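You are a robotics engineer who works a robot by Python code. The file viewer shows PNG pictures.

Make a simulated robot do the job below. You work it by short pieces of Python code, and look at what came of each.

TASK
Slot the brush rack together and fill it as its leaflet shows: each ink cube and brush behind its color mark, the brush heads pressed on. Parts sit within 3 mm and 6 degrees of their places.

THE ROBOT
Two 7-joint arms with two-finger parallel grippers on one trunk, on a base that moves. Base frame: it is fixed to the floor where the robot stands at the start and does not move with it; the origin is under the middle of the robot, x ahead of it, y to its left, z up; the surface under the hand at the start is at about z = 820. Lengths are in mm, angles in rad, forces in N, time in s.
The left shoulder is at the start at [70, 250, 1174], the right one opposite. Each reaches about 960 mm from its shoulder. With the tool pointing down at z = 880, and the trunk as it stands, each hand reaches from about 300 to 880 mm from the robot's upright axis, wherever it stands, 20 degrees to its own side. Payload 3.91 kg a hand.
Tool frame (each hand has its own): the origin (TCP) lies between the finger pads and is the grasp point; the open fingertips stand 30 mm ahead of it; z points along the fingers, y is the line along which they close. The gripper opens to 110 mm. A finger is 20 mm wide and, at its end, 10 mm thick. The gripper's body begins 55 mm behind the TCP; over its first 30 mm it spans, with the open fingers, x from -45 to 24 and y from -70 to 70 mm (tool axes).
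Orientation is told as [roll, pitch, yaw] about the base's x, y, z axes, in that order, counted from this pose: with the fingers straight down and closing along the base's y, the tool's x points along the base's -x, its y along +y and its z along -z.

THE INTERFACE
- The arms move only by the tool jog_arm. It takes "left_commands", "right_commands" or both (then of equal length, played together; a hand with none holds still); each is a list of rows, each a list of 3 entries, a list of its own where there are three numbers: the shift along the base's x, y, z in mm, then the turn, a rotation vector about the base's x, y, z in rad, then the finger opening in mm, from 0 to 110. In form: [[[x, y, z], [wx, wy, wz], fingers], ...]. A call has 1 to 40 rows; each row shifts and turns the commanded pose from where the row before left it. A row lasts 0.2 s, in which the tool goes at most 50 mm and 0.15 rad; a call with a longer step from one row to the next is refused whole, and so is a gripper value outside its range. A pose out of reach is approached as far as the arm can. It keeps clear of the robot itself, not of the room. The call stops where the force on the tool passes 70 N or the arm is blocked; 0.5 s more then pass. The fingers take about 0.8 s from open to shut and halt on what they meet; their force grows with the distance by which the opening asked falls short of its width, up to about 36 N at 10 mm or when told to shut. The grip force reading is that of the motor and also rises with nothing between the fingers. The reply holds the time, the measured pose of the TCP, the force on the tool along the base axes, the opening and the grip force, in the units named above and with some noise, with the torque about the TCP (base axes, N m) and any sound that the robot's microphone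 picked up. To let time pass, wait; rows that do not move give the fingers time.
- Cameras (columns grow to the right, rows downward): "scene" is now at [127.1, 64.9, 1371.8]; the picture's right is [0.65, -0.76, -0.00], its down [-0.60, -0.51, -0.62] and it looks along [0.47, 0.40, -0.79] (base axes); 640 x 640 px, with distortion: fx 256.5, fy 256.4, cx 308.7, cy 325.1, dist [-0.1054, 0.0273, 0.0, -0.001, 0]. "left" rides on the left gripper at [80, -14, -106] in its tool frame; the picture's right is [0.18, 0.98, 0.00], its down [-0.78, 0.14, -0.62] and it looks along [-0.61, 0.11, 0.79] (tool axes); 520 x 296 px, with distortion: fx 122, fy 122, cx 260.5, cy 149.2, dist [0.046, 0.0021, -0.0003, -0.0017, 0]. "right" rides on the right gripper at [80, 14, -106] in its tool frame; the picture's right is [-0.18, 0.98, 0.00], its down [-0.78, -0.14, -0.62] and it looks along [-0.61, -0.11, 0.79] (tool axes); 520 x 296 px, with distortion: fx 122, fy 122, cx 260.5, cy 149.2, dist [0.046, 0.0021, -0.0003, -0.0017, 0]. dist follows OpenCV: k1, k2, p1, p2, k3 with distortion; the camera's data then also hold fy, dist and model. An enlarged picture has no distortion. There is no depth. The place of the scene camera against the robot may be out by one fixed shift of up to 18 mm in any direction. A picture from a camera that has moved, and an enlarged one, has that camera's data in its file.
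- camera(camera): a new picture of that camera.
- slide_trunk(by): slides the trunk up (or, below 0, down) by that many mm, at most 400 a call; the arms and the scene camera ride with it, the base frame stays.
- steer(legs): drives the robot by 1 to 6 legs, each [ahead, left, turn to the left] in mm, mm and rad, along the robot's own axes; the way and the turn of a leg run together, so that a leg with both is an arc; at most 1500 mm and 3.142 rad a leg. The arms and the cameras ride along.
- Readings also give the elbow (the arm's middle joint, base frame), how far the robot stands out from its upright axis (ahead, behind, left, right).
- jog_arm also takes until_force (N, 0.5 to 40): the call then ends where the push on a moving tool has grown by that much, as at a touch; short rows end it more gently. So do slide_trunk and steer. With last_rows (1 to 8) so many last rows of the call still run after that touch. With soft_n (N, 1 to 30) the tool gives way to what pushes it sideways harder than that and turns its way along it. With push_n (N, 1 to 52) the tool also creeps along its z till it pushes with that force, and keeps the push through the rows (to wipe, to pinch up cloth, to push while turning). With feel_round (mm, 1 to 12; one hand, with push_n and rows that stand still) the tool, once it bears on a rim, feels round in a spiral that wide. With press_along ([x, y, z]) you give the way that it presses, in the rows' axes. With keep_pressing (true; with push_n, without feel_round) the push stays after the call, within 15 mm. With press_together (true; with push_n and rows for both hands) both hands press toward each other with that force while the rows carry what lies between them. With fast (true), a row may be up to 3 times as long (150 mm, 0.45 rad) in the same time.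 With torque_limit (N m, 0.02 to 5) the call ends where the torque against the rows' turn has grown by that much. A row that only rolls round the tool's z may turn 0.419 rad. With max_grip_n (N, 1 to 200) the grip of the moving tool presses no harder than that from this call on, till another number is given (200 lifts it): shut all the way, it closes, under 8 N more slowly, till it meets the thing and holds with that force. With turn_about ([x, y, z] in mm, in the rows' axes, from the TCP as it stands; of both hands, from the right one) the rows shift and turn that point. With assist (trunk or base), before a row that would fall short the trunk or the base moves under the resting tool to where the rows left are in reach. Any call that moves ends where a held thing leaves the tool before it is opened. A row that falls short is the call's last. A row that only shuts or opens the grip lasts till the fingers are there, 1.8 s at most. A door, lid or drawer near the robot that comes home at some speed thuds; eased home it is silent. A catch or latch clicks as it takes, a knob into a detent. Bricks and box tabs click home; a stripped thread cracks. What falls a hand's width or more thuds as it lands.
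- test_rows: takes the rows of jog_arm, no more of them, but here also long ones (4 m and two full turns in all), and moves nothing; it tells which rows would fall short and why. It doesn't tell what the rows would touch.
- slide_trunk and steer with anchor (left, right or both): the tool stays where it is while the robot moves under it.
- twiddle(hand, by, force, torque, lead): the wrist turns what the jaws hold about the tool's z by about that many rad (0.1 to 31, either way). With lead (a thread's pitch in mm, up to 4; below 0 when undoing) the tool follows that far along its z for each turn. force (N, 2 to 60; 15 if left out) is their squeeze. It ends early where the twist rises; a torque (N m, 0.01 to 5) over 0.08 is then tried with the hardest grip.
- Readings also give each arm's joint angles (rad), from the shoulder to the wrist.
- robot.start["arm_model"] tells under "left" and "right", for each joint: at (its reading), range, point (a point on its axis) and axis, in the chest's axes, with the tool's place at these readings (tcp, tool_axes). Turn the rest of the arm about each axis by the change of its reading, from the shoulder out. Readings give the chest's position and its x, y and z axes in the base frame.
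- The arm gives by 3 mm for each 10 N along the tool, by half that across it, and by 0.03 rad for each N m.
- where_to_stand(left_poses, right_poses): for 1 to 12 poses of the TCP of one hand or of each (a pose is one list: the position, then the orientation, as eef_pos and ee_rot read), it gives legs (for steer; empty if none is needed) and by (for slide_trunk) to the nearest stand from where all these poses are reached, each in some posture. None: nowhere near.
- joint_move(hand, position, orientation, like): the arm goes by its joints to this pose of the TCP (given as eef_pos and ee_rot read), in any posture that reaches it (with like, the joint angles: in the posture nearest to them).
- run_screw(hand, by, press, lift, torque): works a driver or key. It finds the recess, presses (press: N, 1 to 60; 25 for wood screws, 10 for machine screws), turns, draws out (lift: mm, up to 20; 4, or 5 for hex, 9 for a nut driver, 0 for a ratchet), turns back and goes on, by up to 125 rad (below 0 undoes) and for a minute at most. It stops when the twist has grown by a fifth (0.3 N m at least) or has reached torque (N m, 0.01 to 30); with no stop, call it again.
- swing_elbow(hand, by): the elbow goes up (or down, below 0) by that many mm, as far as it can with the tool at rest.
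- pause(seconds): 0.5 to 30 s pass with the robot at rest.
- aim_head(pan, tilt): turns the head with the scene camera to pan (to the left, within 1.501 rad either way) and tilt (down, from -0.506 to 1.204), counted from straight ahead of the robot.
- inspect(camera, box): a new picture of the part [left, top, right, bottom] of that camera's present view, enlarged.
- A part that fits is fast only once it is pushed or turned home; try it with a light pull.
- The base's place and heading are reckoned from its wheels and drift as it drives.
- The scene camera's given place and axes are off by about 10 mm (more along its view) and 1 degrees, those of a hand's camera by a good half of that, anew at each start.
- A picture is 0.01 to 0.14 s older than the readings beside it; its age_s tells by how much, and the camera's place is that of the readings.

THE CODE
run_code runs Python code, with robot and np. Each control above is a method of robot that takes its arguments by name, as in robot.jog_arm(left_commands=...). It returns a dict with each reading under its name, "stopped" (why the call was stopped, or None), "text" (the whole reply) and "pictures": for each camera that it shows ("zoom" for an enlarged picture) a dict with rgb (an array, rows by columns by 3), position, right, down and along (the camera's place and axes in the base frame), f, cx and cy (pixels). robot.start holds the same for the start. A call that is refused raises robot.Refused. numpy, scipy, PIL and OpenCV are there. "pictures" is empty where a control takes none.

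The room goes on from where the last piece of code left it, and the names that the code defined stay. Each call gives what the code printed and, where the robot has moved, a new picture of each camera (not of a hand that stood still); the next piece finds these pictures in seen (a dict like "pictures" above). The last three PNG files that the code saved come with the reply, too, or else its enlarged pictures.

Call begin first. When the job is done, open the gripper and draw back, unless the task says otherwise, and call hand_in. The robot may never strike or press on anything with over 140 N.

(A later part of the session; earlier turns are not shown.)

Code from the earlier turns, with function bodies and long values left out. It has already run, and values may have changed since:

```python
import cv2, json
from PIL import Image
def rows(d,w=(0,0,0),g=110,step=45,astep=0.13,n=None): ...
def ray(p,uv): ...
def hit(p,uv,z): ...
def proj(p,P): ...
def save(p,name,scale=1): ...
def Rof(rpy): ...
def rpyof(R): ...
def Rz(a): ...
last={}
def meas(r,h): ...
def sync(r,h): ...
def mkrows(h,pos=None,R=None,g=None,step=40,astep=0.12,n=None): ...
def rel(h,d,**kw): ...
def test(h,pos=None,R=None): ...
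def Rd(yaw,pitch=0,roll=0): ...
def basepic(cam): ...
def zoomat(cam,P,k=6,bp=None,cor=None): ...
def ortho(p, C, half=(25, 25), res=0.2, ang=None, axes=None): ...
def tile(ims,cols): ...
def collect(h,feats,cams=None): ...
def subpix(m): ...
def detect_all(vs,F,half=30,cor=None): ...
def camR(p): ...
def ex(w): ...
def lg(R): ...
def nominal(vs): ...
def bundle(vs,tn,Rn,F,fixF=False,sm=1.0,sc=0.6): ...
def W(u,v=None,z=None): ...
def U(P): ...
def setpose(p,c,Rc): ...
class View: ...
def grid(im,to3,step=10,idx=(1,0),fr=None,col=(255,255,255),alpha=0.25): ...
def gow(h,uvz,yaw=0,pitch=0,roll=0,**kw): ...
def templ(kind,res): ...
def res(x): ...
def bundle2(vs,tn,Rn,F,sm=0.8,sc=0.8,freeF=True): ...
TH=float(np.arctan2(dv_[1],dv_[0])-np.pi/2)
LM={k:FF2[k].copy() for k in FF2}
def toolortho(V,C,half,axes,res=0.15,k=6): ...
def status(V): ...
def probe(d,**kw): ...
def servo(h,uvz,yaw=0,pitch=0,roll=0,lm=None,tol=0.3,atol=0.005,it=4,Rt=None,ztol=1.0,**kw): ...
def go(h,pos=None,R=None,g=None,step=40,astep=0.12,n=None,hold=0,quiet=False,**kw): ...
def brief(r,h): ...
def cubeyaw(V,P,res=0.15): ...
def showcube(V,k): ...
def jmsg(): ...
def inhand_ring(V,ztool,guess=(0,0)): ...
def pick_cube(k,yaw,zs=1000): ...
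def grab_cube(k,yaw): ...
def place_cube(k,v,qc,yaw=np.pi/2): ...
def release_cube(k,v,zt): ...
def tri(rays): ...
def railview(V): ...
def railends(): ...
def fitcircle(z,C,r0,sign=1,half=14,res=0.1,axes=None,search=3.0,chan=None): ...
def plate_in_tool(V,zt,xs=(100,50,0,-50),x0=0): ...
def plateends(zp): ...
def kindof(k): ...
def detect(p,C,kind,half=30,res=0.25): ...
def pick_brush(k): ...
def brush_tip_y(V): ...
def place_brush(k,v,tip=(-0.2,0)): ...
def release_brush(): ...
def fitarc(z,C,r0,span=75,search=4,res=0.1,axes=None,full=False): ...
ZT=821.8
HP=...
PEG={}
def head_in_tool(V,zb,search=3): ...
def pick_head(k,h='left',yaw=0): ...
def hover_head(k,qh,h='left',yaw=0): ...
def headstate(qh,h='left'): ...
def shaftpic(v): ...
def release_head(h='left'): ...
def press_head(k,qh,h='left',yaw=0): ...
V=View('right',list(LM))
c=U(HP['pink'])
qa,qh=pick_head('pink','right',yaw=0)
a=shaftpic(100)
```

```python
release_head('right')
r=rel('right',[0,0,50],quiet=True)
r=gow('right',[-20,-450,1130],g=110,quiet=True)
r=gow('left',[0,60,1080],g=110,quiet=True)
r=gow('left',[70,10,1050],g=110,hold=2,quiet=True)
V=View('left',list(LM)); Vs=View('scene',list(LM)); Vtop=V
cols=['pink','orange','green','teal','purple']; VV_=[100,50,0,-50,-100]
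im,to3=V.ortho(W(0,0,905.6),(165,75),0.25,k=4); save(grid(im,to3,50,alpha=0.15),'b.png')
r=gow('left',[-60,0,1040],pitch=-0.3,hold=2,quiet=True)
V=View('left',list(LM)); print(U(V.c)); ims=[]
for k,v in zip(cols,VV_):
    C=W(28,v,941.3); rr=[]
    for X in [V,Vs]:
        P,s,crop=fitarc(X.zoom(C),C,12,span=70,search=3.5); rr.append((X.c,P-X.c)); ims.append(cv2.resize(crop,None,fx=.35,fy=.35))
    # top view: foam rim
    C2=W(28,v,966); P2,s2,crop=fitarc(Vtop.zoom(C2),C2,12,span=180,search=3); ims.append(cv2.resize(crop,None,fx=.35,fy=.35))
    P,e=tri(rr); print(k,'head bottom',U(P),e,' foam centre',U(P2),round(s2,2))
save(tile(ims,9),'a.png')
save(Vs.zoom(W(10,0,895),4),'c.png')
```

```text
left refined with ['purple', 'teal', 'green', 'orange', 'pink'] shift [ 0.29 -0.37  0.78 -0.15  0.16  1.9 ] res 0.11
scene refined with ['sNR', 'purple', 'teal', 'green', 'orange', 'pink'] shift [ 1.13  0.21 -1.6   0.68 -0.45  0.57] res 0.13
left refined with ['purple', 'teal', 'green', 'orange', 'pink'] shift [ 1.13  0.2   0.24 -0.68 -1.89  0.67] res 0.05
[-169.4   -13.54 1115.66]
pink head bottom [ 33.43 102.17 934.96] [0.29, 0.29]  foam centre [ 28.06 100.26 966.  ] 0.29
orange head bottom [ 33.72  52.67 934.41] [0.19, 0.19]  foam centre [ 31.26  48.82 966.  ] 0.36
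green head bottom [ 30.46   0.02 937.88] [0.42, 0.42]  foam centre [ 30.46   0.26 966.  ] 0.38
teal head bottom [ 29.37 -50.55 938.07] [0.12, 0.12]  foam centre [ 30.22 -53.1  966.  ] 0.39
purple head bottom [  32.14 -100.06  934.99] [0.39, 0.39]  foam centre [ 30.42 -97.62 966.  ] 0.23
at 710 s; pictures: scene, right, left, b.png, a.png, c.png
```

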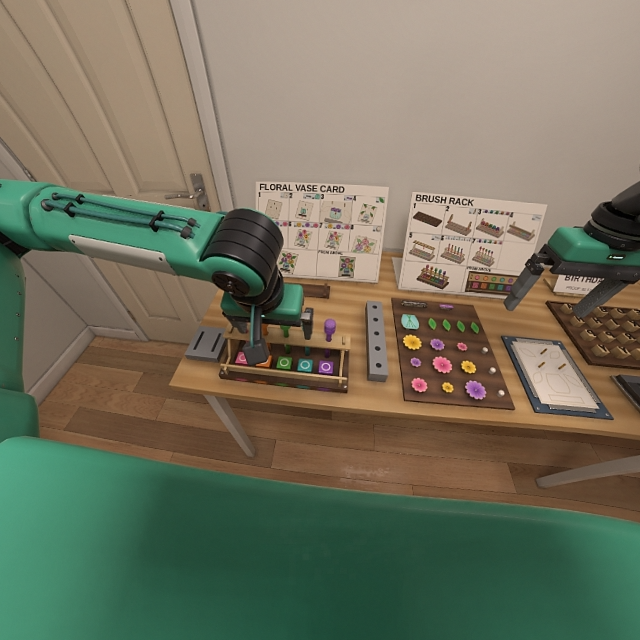

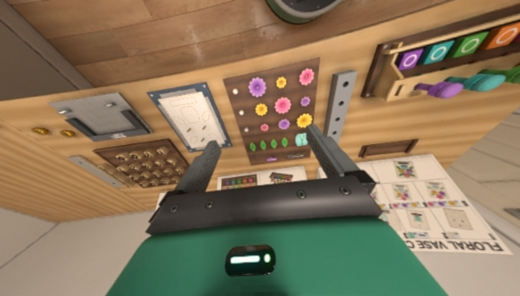

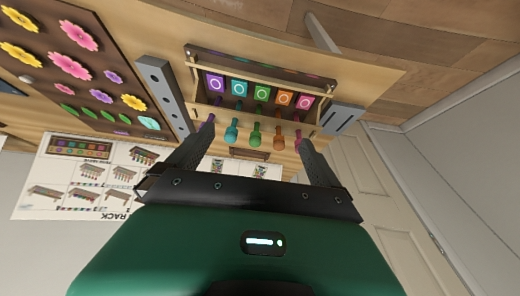

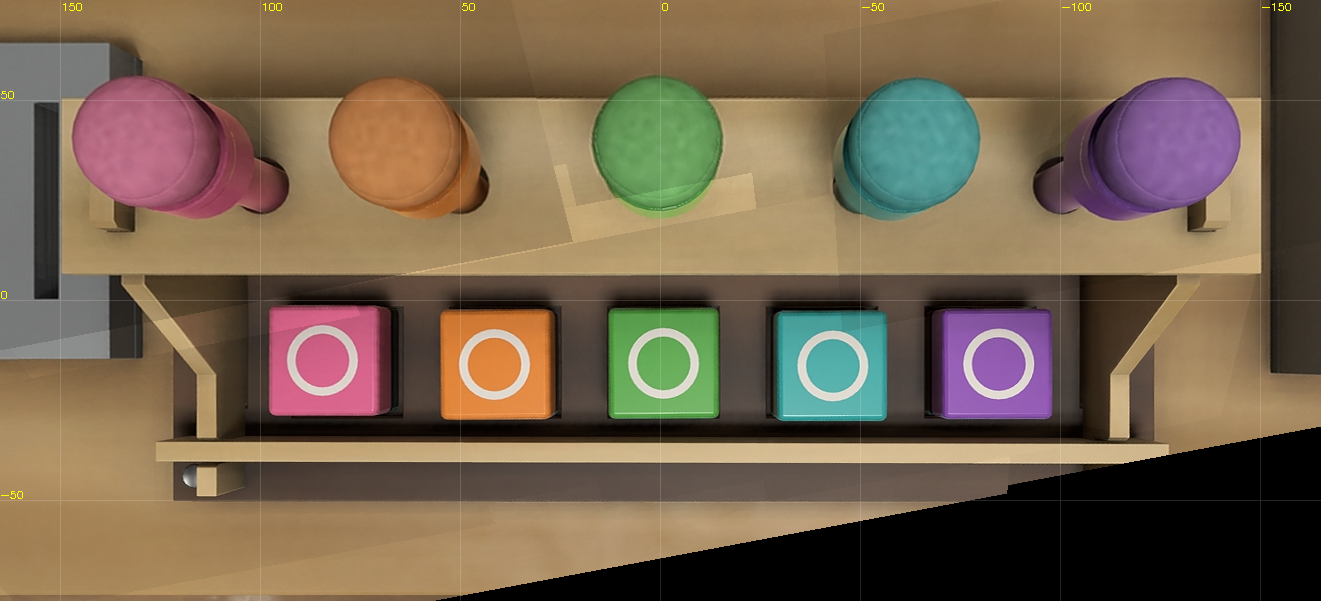

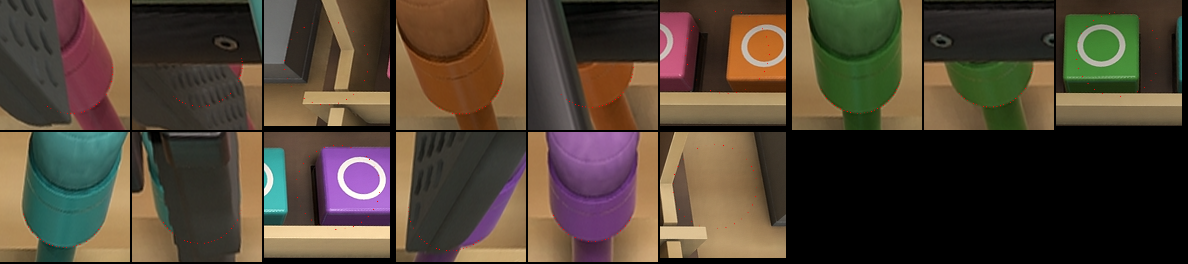

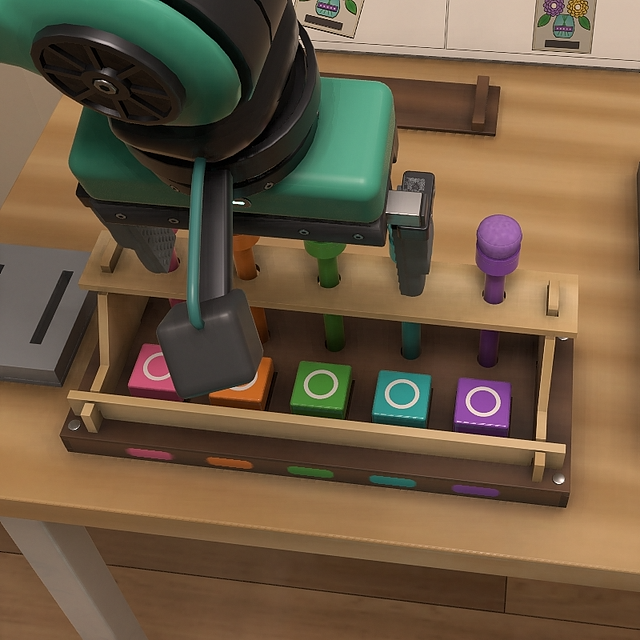

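```python
r=gow('left',[0,10,1080],hold=0,quiet=True)
r=gow('left',[111,12,1090],hold=2,quiet=True)
V=View('left',list(LM)); print(U(V.c)); ims=[]; topray={}
for k,v in zip(cols,VV_):
    C=W(28,v,967); P,s,crop=fitarc(V.zoom(C),C,12,span=180,search=3); topray[k]=P; ims.append(cv2.resize(crop,None,fx=.6,fy=.6)); print(k,'foam',U(P),round(s,2))
ringray={}
for k in cols:
    P,s,_=detect(V.zoom(LM[k]),LM[k],'ring',20); ringray[k]=(V.c.copy(),P-V.c)
im,to3=V.ortho(W(0,0,905.6),(165,75),0.25,k=4); save(grid(im,to3,10,alpha=0.12),'b.png')
r=gow('left',[0,380,1110],hold=2,quiet=True)
Vs=View('scene',list(LM))
for k,v in zip(cols,VV_):
    C=W(28,v,941.3); P,s,crop=fitarc(Vs.zoom(C),C,12,span=70,search=3.5); ims.append(cv2.resize(crop,None,fx=.6,fy=.6))
    ub=28+(U(topray[k])[0]-28)*0.82; a=U(Vs.c); d=U(P)-a; Q=a+d*(ub-a[0])/d[0]; print(k,'head bottom',Q,round(s,2))
for k in cols:
    P,s,_=detect(Vs.zoom(LM[k]),LM[k],'ring',20); Q,e=tri([ringray[k],(Vs.c,P-Vs.c)]); print(k,'cube',U(Q),e)
save(tile(ims,5),'a.png'); save(Vs.zoom(W(10,0,895),4),'c.png')
```

```text
left refined with ['teal', 'green', 'orange', 'pink'] shift [ 0.43 -0.48 -0.01 -0.83 -0.83  0.8 ] res 0.15
[  28.45   -2.8  1195.4 ]
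pink foam [ 27.82  98.5  967.  ] 0.6
orange foam [ 27.66  49.94 967.  ] 0.61
green foam [ 27.94  -0.3  967.  ] 0.74
teal foam [ 27.26 -49.5  967.  ] 0.75
purple foam [ 27.5  -98.94 967.  ] 0.69
scene refined with ['sNR', 'purple', 'teal', 'green', 'orange', 'pink'] shift [ 1.12  0.05 -1.64  0.94 -0.38  0.51] res 0.16
pink head bottom [ 27.85  99.21 939.68] 0.81
orange head bottom [ 27.72  50.29 939.74] 0.88
green head bottom [ 27.95  -0.54 939.61] 0.82
teal head bottom [ 27.39 -50.38 939.66] 0.85
purple head bottom [  27.59 -100.05  939.23] 0.8
pink cube [-15.38 101.09 858.96] [0.06, 0.06]
orange cube [-16.58  49.96 859.04] [0.05, 0.05]
green cube [-16.35  -0.26 859.1 ] [0.04, 0.04]
teal cube [-17.02 -50.33 859.05] [0.1, 0.1]
purple cube [-16.51 -99.52 859.13] [0.12, 0.12]
at 716 s; pictures: scene, left, b.png, a.png, c.png
```

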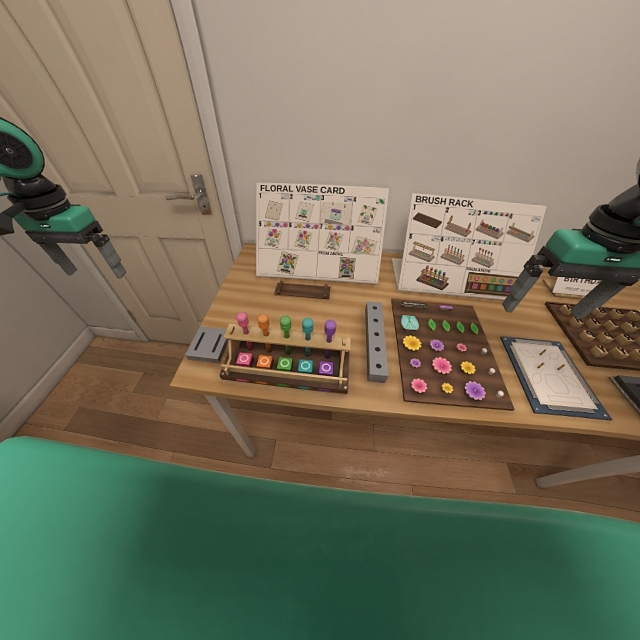

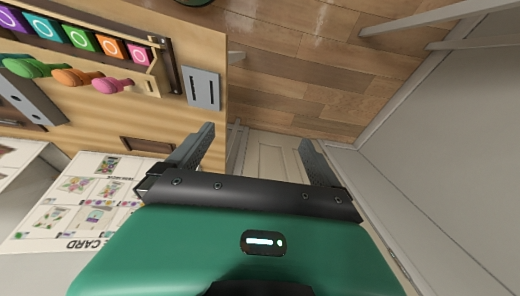

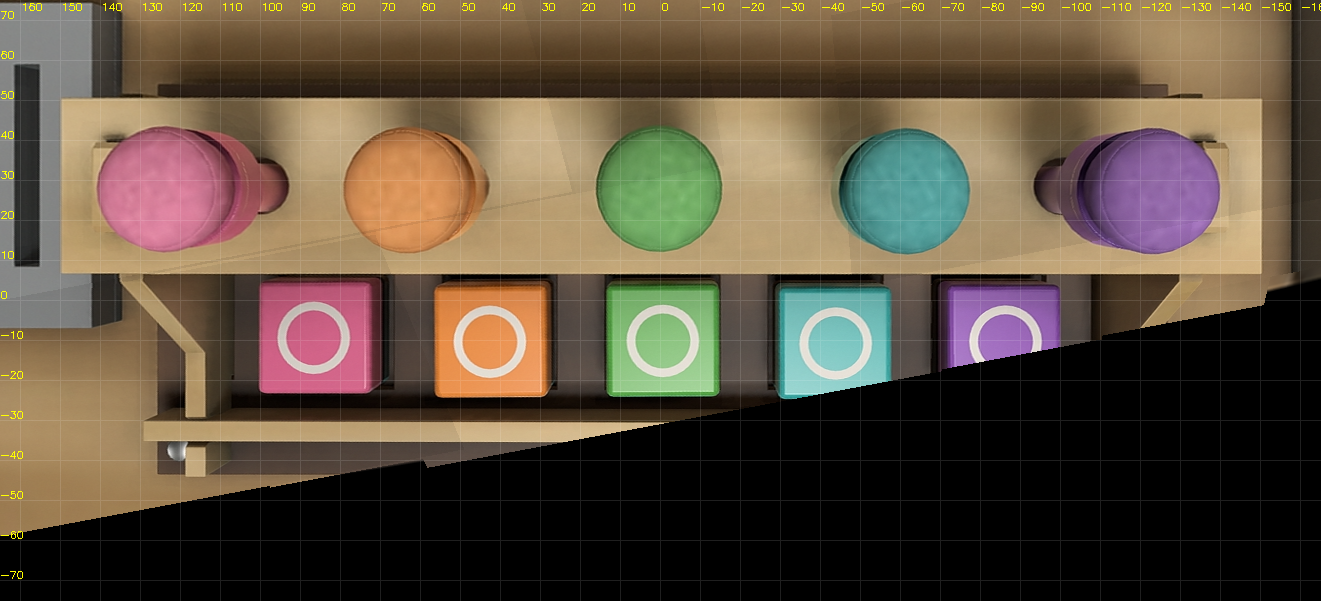

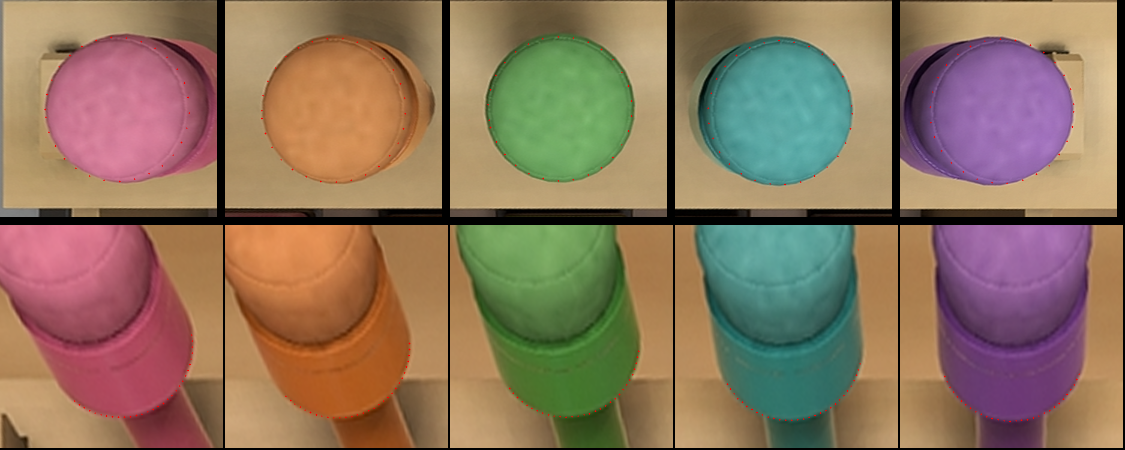

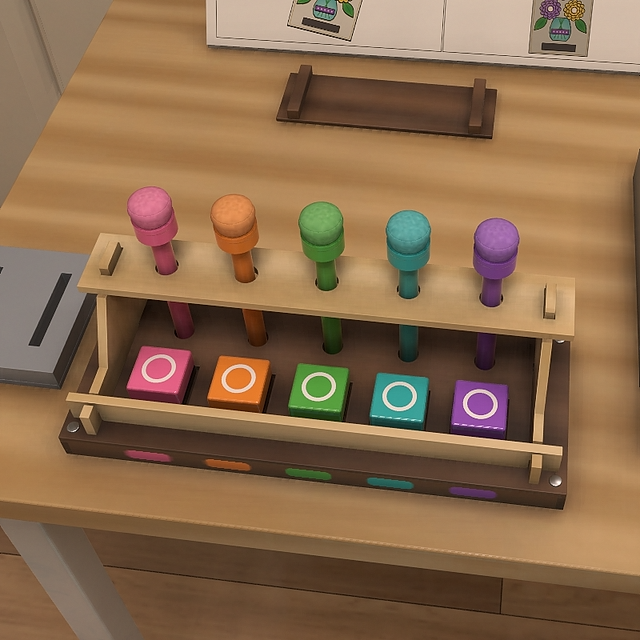

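```python
r=robot.pause(seconds=3); last['r']=r; print(r['left_gripper_width'],r['right_gripper_width'])
railends(); Image.open('b.png').save('a.png')
plateends(905.6)
```

```text
110.1 109.9
scene refined with ['sNR', 'purple', 'teal', 'green', 'orange', 'pink'] shift [ 1.15  0.07 -1.59  0.83 -0.48  0.54] res 0.13
scene refined with ['sNR', 'purple', 'teal', 'green', 'orange', 'pink'] shift [ 1.15  0.08 -1.58  0.82 -0.48  0.53] res 0.13
at 719 s; pictures: scene, a.png, b.png
```

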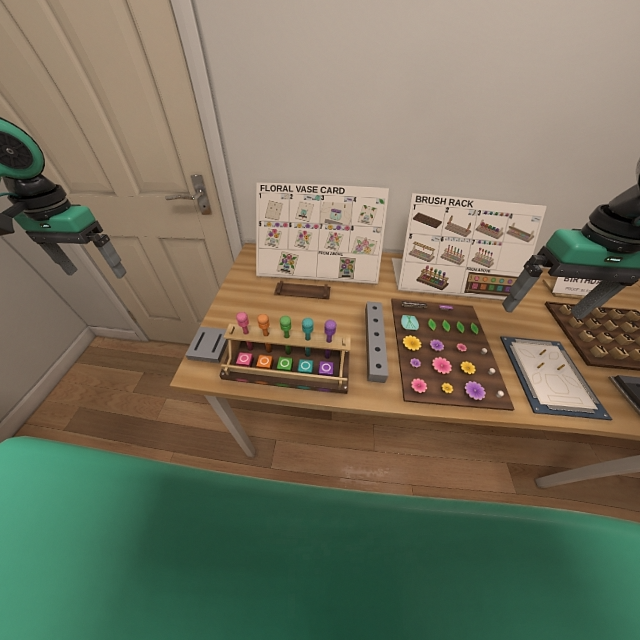

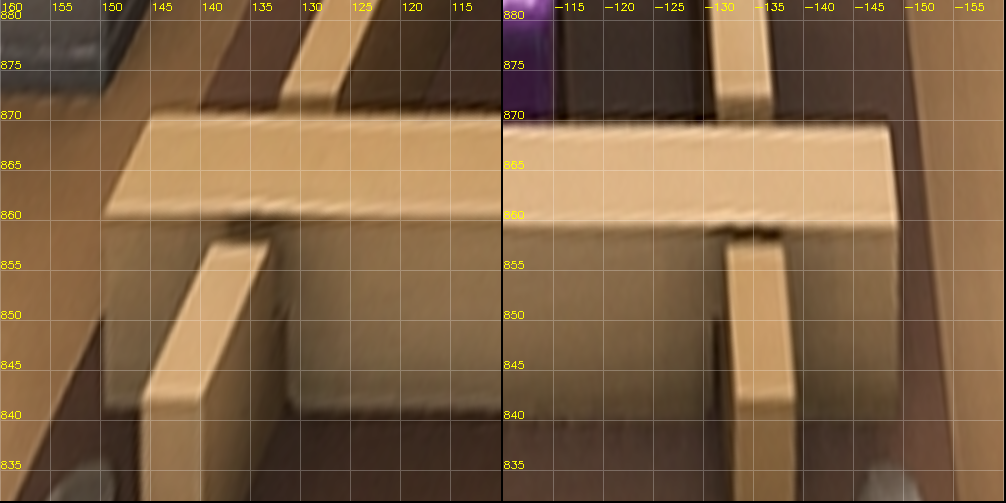

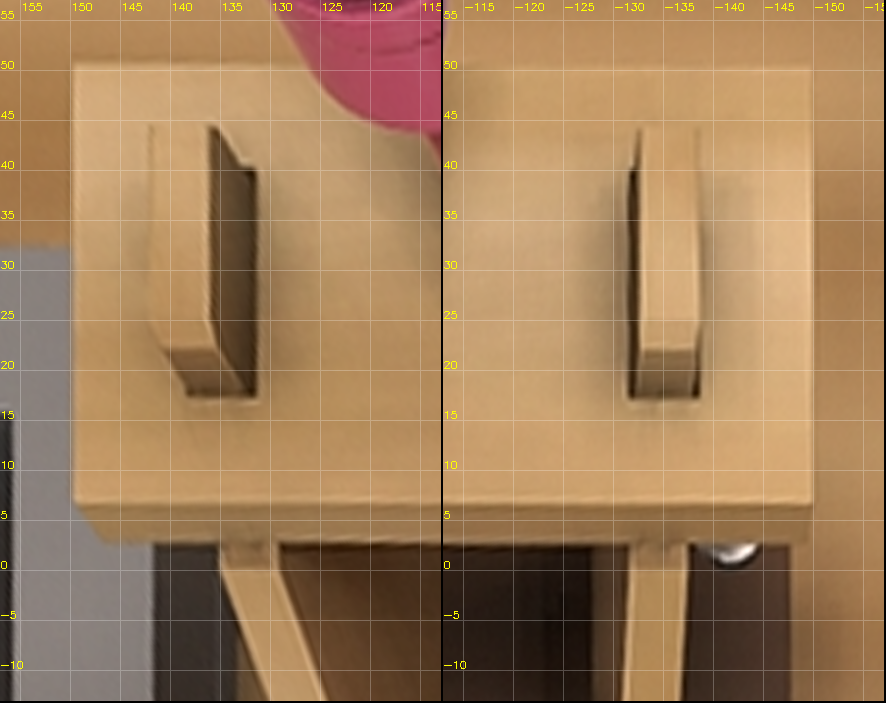

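Request:
hand_in()

```text
Handed in.
```

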